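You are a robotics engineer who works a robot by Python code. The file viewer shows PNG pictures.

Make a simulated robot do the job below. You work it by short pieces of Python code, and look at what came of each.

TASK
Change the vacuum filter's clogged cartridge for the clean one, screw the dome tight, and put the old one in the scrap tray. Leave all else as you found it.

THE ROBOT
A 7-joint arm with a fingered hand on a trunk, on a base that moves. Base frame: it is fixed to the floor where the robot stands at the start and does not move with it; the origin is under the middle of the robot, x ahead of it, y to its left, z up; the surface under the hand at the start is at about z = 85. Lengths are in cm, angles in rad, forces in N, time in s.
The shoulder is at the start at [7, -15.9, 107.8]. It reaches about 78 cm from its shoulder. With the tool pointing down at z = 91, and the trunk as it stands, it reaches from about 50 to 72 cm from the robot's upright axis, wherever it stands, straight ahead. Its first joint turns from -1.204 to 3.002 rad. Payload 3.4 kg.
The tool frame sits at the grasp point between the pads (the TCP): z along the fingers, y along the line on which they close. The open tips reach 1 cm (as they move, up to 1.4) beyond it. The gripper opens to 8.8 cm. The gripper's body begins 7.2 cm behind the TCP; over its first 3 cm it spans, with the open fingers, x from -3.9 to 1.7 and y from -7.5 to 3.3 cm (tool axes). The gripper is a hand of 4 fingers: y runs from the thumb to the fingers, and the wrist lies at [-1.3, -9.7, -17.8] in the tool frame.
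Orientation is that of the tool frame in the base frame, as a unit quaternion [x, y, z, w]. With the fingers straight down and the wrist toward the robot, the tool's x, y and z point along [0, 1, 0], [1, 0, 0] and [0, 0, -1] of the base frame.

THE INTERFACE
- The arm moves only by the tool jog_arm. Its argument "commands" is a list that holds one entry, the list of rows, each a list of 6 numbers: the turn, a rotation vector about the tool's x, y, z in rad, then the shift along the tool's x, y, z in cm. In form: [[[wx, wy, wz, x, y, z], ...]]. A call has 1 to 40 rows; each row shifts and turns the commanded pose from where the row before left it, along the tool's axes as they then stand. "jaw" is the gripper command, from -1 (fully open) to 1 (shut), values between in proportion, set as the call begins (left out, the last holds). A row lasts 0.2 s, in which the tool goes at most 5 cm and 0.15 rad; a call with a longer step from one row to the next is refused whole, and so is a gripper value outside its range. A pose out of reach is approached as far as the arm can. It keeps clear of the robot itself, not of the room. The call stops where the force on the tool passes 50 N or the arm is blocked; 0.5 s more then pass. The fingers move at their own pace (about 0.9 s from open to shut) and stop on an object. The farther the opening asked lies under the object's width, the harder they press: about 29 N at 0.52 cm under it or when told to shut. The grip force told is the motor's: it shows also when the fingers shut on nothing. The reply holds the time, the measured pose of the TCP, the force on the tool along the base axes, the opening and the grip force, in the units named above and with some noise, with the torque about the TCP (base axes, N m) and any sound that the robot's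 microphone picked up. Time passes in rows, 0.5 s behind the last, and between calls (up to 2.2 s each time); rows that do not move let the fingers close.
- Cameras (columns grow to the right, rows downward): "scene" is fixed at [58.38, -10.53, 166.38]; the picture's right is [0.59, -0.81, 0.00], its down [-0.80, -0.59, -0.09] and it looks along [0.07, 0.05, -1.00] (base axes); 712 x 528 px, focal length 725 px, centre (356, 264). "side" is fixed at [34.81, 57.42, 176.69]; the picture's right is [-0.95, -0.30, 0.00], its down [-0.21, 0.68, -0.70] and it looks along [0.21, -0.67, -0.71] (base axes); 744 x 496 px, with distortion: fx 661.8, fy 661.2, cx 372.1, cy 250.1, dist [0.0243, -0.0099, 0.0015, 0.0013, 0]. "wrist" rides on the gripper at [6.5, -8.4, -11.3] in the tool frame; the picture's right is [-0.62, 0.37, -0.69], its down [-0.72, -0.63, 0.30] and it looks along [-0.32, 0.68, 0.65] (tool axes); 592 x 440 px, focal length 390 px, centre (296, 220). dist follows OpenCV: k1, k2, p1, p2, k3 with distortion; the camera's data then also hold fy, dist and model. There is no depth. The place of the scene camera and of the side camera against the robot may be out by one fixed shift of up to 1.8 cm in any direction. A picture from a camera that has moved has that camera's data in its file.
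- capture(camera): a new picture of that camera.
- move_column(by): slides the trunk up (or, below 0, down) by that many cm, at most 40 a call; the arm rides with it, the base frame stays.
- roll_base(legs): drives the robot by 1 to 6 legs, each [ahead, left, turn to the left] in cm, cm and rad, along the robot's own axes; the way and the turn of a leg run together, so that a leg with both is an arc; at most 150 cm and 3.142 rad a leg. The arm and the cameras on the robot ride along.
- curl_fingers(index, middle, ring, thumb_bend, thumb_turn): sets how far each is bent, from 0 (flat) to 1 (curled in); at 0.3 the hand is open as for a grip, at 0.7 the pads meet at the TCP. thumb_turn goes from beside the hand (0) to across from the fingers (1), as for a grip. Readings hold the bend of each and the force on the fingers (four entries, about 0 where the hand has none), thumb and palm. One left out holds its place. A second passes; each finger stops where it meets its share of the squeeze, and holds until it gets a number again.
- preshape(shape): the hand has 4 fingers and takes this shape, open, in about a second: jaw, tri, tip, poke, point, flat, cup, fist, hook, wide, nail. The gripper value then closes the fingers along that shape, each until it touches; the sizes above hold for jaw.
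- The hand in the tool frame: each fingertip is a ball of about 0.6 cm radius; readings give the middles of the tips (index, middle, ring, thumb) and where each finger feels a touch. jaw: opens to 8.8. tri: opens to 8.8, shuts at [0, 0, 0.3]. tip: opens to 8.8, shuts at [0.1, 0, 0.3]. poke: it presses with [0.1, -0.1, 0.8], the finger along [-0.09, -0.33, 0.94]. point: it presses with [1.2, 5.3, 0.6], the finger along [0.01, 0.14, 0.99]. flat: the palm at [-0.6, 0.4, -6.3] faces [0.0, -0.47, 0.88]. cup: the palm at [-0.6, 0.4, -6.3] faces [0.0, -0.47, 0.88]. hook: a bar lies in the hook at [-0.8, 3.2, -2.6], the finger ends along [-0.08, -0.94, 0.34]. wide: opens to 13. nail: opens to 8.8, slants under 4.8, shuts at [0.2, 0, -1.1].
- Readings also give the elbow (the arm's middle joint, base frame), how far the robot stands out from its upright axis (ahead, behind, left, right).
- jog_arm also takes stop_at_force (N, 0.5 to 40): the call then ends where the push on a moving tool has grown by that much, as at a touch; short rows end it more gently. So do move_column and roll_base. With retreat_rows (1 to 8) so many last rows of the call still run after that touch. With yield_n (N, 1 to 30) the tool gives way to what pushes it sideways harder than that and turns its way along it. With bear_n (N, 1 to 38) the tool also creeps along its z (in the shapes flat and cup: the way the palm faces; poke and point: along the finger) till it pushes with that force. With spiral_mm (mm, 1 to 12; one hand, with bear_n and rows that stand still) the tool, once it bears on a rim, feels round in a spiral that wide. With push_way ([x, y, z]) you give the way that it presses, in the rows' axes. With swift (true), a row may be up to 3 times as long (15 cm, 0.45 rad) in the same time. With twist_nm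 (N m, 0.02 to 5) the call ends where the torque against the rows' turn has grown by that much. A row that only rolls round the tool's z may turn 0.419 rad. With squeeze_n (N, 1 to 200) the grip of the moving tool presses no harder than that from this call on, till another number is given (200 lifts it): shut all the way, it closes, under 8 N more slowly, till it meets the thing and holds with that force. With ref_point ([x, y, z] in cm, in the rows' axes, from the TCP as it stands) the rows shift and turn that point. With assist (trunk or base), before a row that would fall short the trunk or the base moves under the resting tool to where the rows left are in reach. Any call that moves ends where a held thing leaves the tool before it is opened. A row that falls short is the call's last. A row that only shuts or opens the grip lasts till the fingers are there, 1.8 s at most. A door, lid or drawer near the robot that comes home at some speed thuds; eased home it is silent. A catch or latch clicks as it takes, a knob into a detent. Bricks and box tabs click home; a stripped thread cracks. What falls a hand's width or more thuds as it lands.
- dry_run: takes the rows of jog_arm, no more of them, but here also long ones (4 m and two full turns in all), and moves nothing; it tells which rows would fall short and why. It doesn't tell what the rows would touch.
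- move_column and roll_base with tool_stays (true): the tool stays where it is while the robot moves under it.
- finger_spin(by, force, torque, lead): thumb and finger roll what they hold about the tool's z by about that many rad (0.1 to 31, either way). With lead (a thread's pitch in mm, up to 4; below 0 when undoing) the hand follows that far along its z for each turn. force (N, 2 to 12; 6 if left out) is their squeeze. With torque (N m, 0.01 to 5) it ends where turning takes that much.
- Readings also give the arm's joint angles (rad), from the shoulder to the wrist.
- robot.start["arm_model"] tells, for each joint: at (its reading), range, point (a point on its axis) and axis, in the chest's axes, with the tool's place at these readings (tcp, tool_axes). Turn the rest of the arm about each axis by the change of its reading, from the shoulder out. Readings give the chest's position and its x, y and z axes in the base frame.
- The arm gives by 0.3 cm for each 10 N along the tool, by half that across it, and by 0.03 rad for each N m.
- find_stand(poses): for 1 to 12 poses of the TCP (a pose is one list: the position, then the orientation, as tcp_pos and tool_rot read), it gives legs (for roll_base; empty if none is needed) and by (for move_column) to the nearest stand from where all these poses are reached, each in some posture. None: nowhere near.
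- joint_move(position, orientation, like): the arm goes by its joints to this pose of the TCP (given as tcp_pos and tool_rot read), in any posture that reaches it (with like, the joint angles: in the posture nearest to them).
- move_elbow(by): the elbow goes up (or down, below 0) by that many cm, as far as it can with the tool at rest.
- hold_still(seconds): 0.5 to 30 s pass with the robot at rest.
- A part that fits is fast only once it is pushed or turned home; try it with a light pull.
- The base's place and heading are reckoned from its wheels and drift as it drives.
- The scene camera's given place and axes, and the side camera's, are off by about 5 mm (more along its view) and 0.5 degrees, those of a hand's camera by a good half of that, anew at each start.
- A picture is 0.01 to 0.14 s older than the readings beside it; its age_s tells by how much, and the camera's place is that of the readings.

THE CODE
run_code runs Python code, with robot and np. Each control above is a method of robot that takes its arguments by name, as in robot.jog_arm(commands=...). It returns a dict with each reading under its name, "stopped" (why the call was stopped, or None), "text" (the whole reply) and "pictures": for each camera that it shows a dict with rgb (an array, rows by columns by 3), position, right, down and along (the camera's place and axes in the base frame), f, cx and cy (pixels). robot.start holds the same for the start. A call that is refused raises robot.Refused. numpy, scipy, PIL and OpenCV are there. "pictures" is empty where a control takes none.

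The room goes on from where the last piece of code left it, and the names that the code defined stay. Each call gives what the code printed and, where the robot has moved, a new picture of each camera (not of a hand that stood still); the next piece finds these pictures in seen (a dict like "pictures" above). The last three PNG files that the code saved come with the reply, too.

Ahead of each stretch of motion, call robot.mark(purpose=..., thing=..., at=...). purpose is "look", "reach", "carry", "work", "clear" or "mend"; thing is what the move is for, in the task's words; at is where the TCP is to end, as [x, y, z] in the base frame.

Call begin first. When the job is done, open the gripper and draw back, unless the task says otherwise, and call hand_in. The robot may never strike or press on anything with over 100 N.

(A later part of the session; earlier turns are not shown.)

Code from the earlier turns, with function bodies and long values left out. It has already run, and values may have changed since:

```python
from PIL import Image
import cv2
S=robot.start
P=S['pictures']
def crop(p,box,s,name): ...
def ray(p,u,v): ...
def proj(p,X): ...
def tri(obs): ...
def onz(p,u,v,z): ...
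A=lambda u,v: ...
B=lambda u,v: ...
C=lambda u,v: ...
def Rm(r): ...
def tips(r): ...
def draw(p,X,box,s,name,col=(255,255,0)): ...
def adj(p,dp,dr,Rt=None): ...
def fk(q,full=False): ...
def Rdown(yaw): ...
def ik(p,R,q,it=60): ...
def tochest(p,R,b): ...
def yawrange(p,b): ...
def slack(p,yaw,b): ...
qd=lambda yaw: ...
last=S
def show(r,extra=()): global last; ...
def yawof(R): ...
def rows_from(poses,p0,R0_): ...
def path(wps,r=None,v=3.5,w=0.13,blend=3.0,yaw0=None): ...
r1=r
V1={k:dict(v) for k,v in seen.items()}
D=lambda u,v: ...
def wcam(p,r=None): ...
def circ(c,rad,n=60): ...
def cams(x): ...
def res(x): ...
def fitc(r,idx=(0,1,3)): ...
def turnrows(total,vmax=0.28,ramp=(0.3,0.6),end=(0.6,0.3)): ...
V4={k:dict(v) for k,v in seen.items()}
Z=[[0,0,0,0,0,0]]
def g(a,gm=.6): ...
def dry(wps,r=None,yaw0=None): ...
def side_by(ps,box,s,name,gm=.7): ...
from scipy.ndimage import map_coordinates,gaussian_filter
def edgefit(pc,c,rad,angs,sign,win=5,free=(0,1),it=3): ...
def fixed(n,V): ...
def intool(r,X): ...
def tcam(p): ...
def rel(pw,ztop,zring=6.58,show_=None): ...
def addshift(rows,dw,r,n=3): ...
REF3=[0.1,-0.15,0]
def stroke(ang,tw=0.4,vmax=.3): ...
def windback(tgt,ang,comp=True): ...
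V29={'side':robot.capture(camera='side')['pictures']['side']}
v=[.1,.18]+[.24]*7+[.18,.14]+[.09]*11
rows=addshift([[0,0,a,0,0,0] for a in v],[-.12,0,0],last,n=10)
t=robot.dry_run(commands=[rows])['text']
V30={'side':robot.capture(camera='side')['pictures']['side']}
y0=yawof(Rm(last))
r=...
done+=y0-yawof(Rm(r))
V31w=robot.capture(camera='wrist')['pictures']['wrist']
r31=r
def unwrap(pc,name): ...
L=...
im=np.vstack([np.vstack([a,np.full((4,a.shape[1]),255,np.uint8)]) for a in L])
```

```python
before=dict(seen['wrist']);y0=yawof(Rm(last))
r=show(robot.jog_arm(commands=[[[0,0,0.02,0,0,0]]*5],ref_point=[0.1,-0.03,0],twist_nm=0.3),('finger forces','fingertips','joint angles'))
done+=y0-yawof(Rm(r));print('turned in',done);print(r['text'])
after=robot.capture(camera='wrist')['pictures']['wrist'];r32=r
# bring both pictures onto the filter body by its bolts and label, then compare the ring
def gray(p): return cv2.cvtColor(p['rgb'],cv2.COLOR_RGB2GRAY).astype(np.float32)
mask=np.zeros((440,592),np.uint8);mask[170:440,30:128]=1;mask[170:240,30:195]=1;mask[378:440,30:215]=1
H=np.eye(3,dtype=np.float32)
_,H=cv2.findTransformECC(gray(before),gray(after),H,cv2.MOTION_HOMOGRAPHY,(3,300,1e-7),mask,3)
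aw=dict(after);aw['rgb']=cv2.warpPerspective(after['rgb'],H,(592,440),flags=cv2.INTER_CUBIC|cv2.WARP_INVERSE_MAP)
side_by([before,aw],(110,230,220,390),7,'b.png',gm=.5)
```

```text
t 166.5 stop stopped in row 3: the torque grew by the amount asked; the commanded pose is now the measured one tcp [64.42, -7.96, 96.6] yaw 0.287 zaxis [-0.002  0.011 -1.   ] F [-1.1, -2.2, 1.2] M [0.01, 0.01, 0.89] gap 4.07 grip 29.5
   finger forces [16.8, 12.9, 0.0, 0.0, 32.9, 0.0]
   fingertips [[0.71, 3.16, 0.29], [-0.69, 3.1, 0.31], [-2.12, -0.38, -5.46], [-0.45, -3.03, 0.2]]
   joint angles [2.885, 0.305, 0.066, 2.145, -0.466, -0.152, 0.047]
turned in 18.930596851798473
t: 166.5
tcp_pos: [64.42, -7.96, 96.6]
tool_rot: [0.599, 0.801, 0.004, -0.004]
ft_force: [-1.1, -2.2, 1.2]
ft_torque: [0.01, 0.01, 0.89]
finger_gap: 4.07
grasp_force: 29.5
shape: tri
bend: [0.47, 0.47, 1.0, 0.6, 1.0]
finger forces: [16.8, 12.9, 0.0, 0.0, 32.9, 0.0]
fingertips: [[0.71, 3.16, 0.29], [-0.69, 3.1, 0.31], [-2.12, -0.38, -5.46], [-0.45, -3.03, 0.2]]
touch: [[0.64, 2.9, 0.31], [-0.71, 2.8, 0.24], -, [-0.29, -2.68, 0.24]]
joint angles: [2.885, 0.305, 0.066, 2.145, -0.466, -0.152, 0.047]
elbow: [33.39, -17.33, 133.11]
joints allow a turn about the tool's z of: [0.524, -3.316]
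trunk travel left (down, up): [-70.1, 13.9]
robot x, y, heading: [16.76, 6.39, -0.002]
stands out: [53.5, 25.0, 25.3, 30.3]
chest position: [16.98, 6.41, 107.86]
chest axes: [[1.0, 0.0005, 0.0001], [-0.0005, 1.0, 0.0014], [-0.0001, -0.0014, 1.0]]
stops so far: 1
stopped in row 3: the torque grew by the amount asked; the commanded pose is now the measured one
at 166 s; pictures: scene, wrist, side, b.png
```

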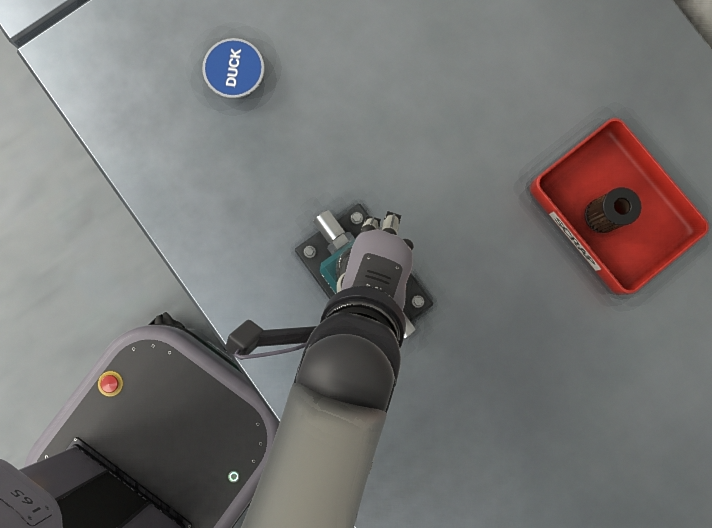

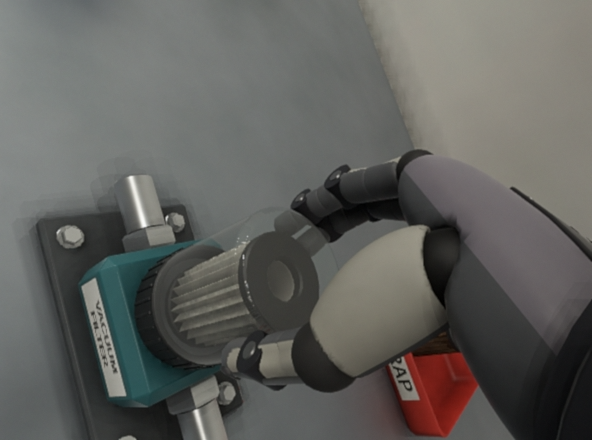

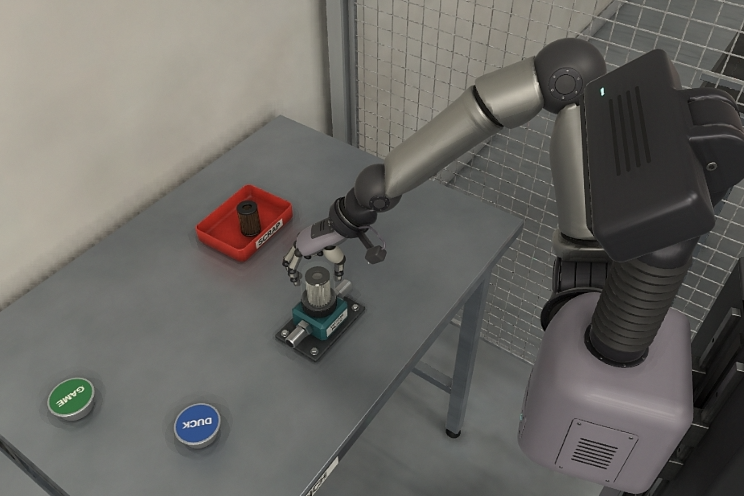

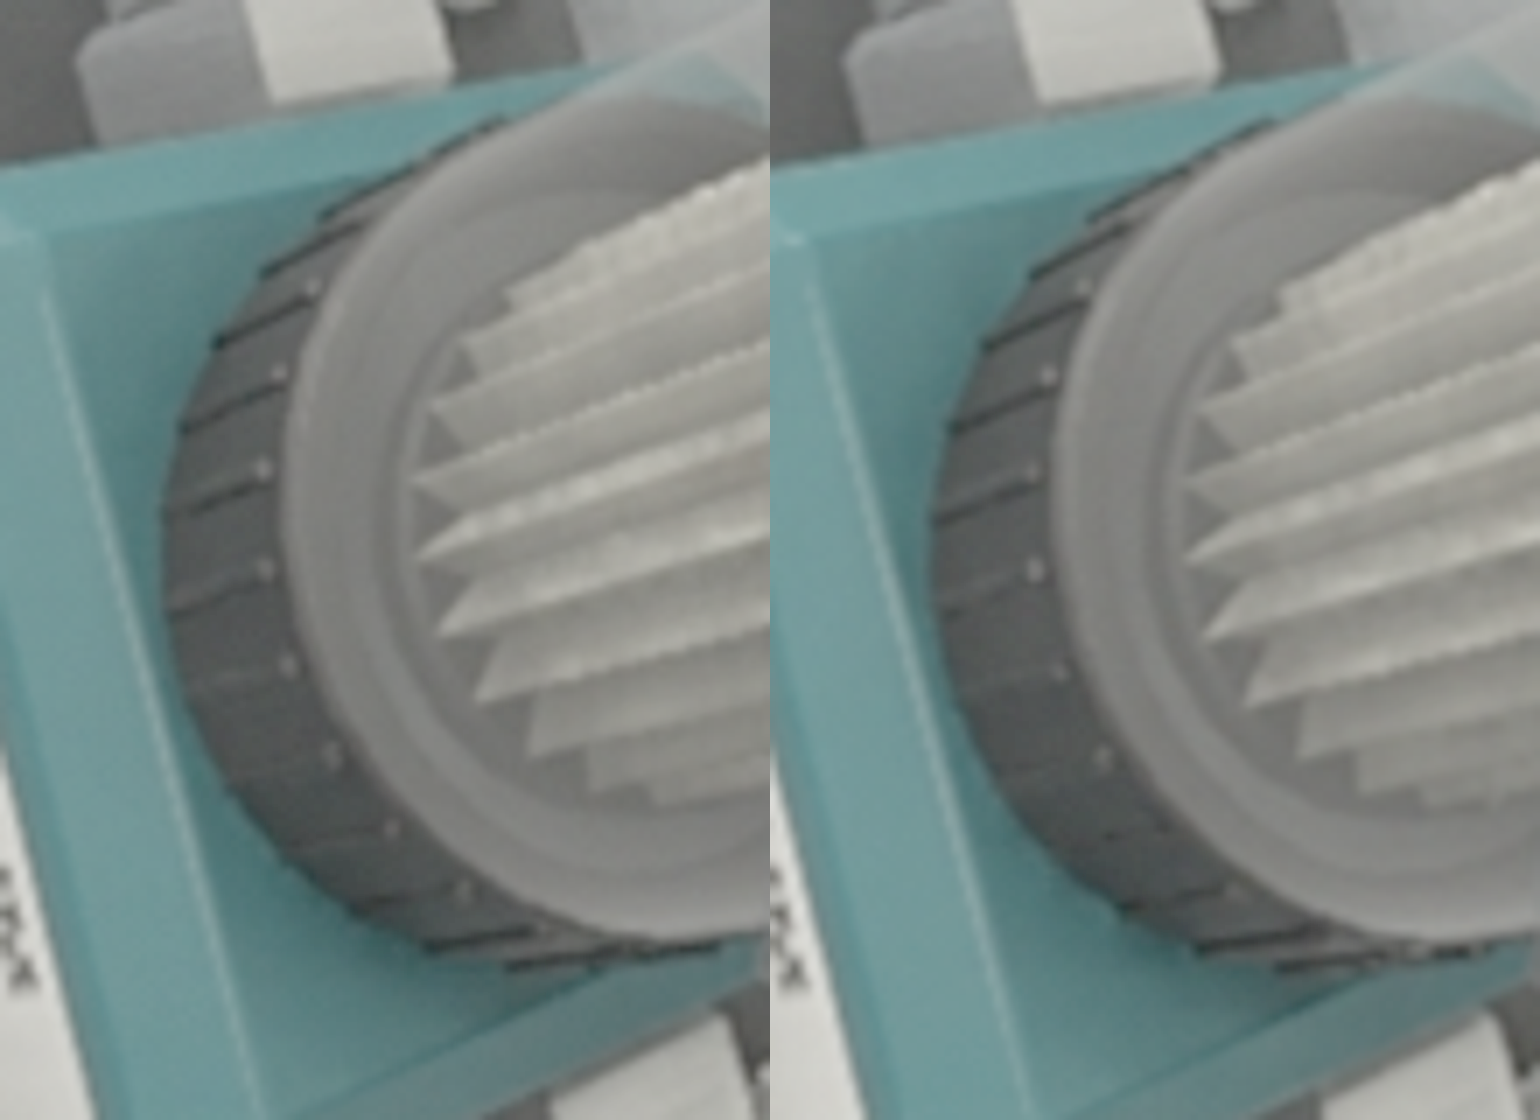

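```python
robot.mark(purpose='clear',thing='dome',at=[67,-18,109])
r=show(robot.jog_arm(commands=[Z],jaw=-1),('finger forces',))
p=last['tcp_pos']
rows=path([(p[0],p[1],104,0.3),(67,-18,109,0.3)],v=3,blend=3)
t=robot.dry_run(commands=[rows])['text'];print(t)
assert t.startswith('every')
r=show(robot.jog_arm(commands=[rows]),('finger forces','joint angles'))
fs=robot.capture(camera='side')['pictures']['side'];fc=robot.capture(camera='scene')['pictures']['scene']
side_by([P['side'],fs],(270,255,370,365),7,'a.png',gm=.8)
side_by([P['scene'],fc],(0,0,712,400),1.1,'b.png',gm=1)
```

```text
t 171.6 stop None tcp [64.47, -7.91, 96.55] yaw 0.257 zaxis [-0.004  0.011 -1.   ] F [0.3, 0.0, 0.9] M [-0.01, -0.01, 0.05] gap 7.96 grip 0.1
   finger forces [0.0, 0.0, 0.0, 0.0, 0.1, 0.0]
every row is in reach
fingertips at the last pose, as now bent (base frame): [[71.6, -15.8, 108.8], [71.9, -17.2, 108.6], [67.1, -20.1, 113.7], [62.3, -19.4, 108.9]]
t 175.1 stop None tcp [66.83, -17.88, 109.12] yaw 0.301 zaxis [ 0.001  0.002 -1.   ] F [-0.8, 0.2, -0.1] M [-0.02, 0.02, 0.01] gap 7.96 grip 0.1
   finger forces [0.1, 0.0, 0.0, 0.1, 0.0, 0.0]
   joint angles [2.854, 1.012, 0.557, 1.758, -1.112, -1.023, 0.173]
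at 177 s; pictures: scene, wrist, side, a.png, b.png
```

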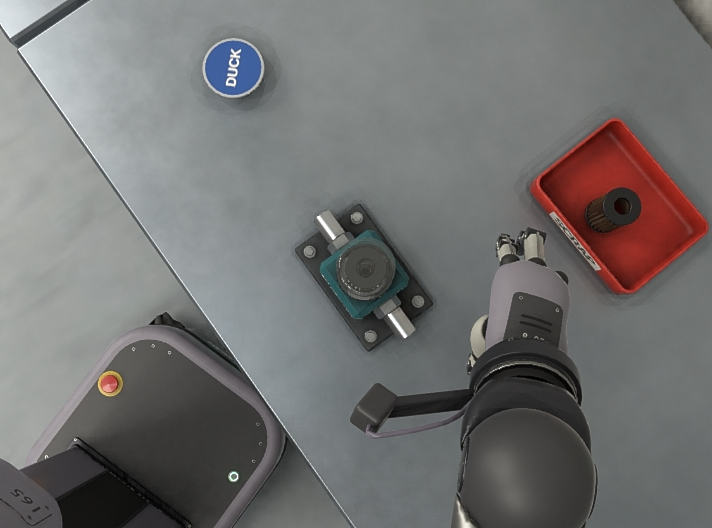

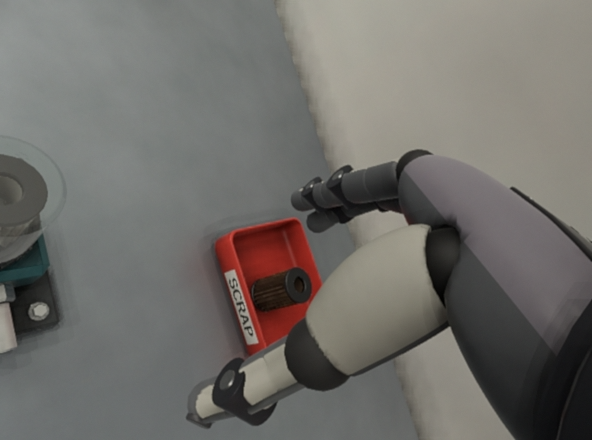

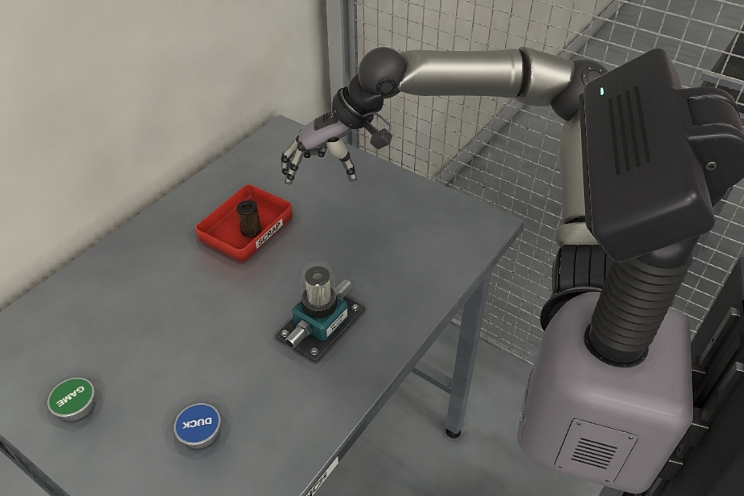

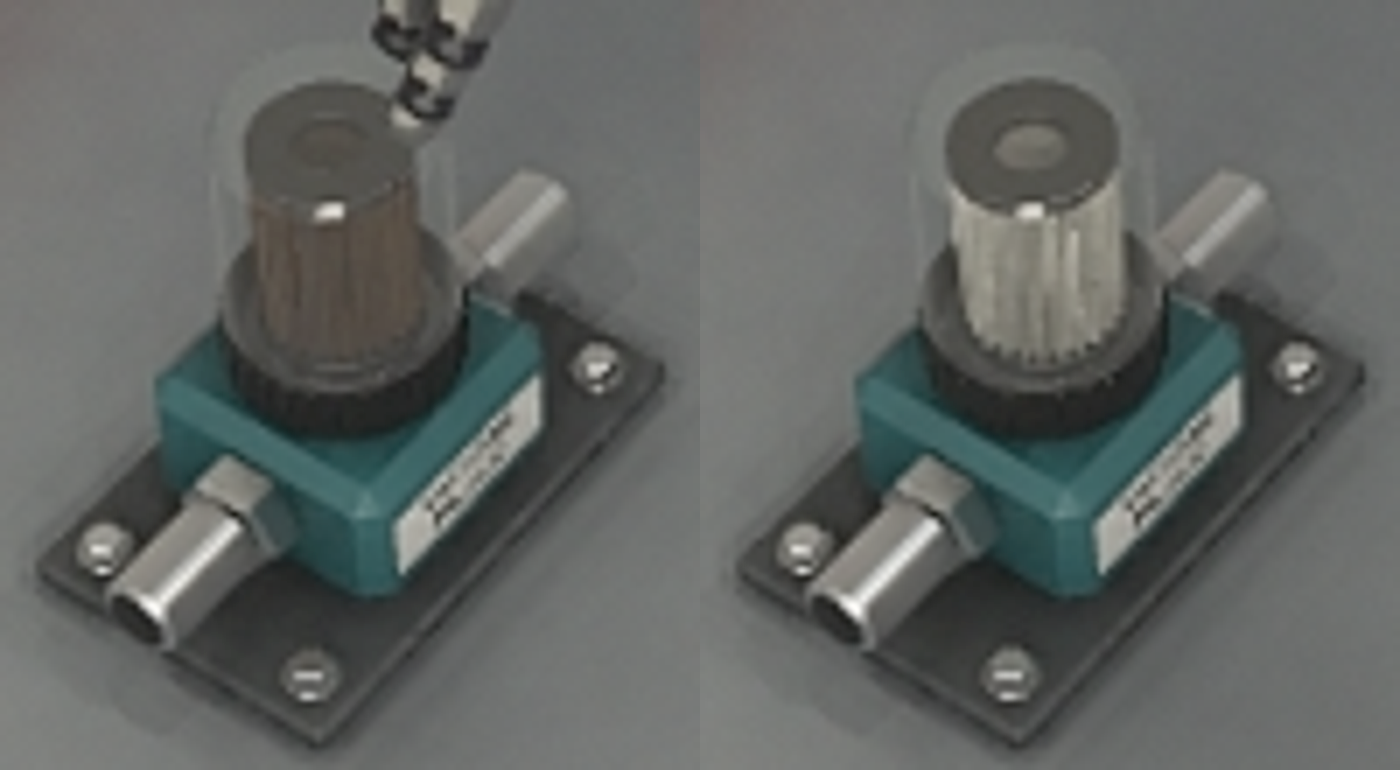

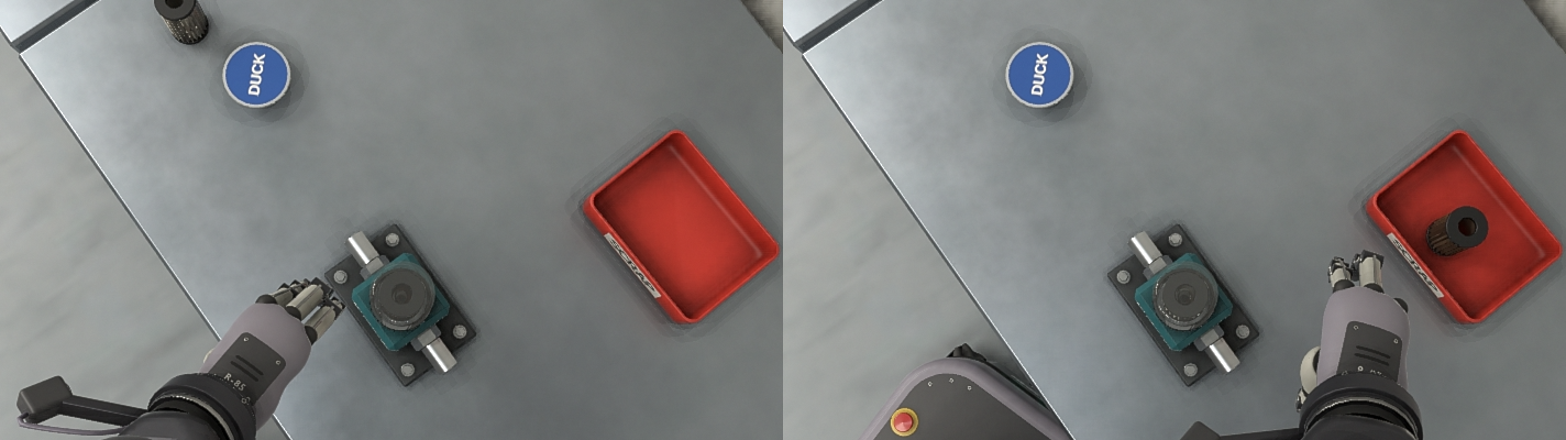

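Request:
hand_in()

```text
Handed in.
```

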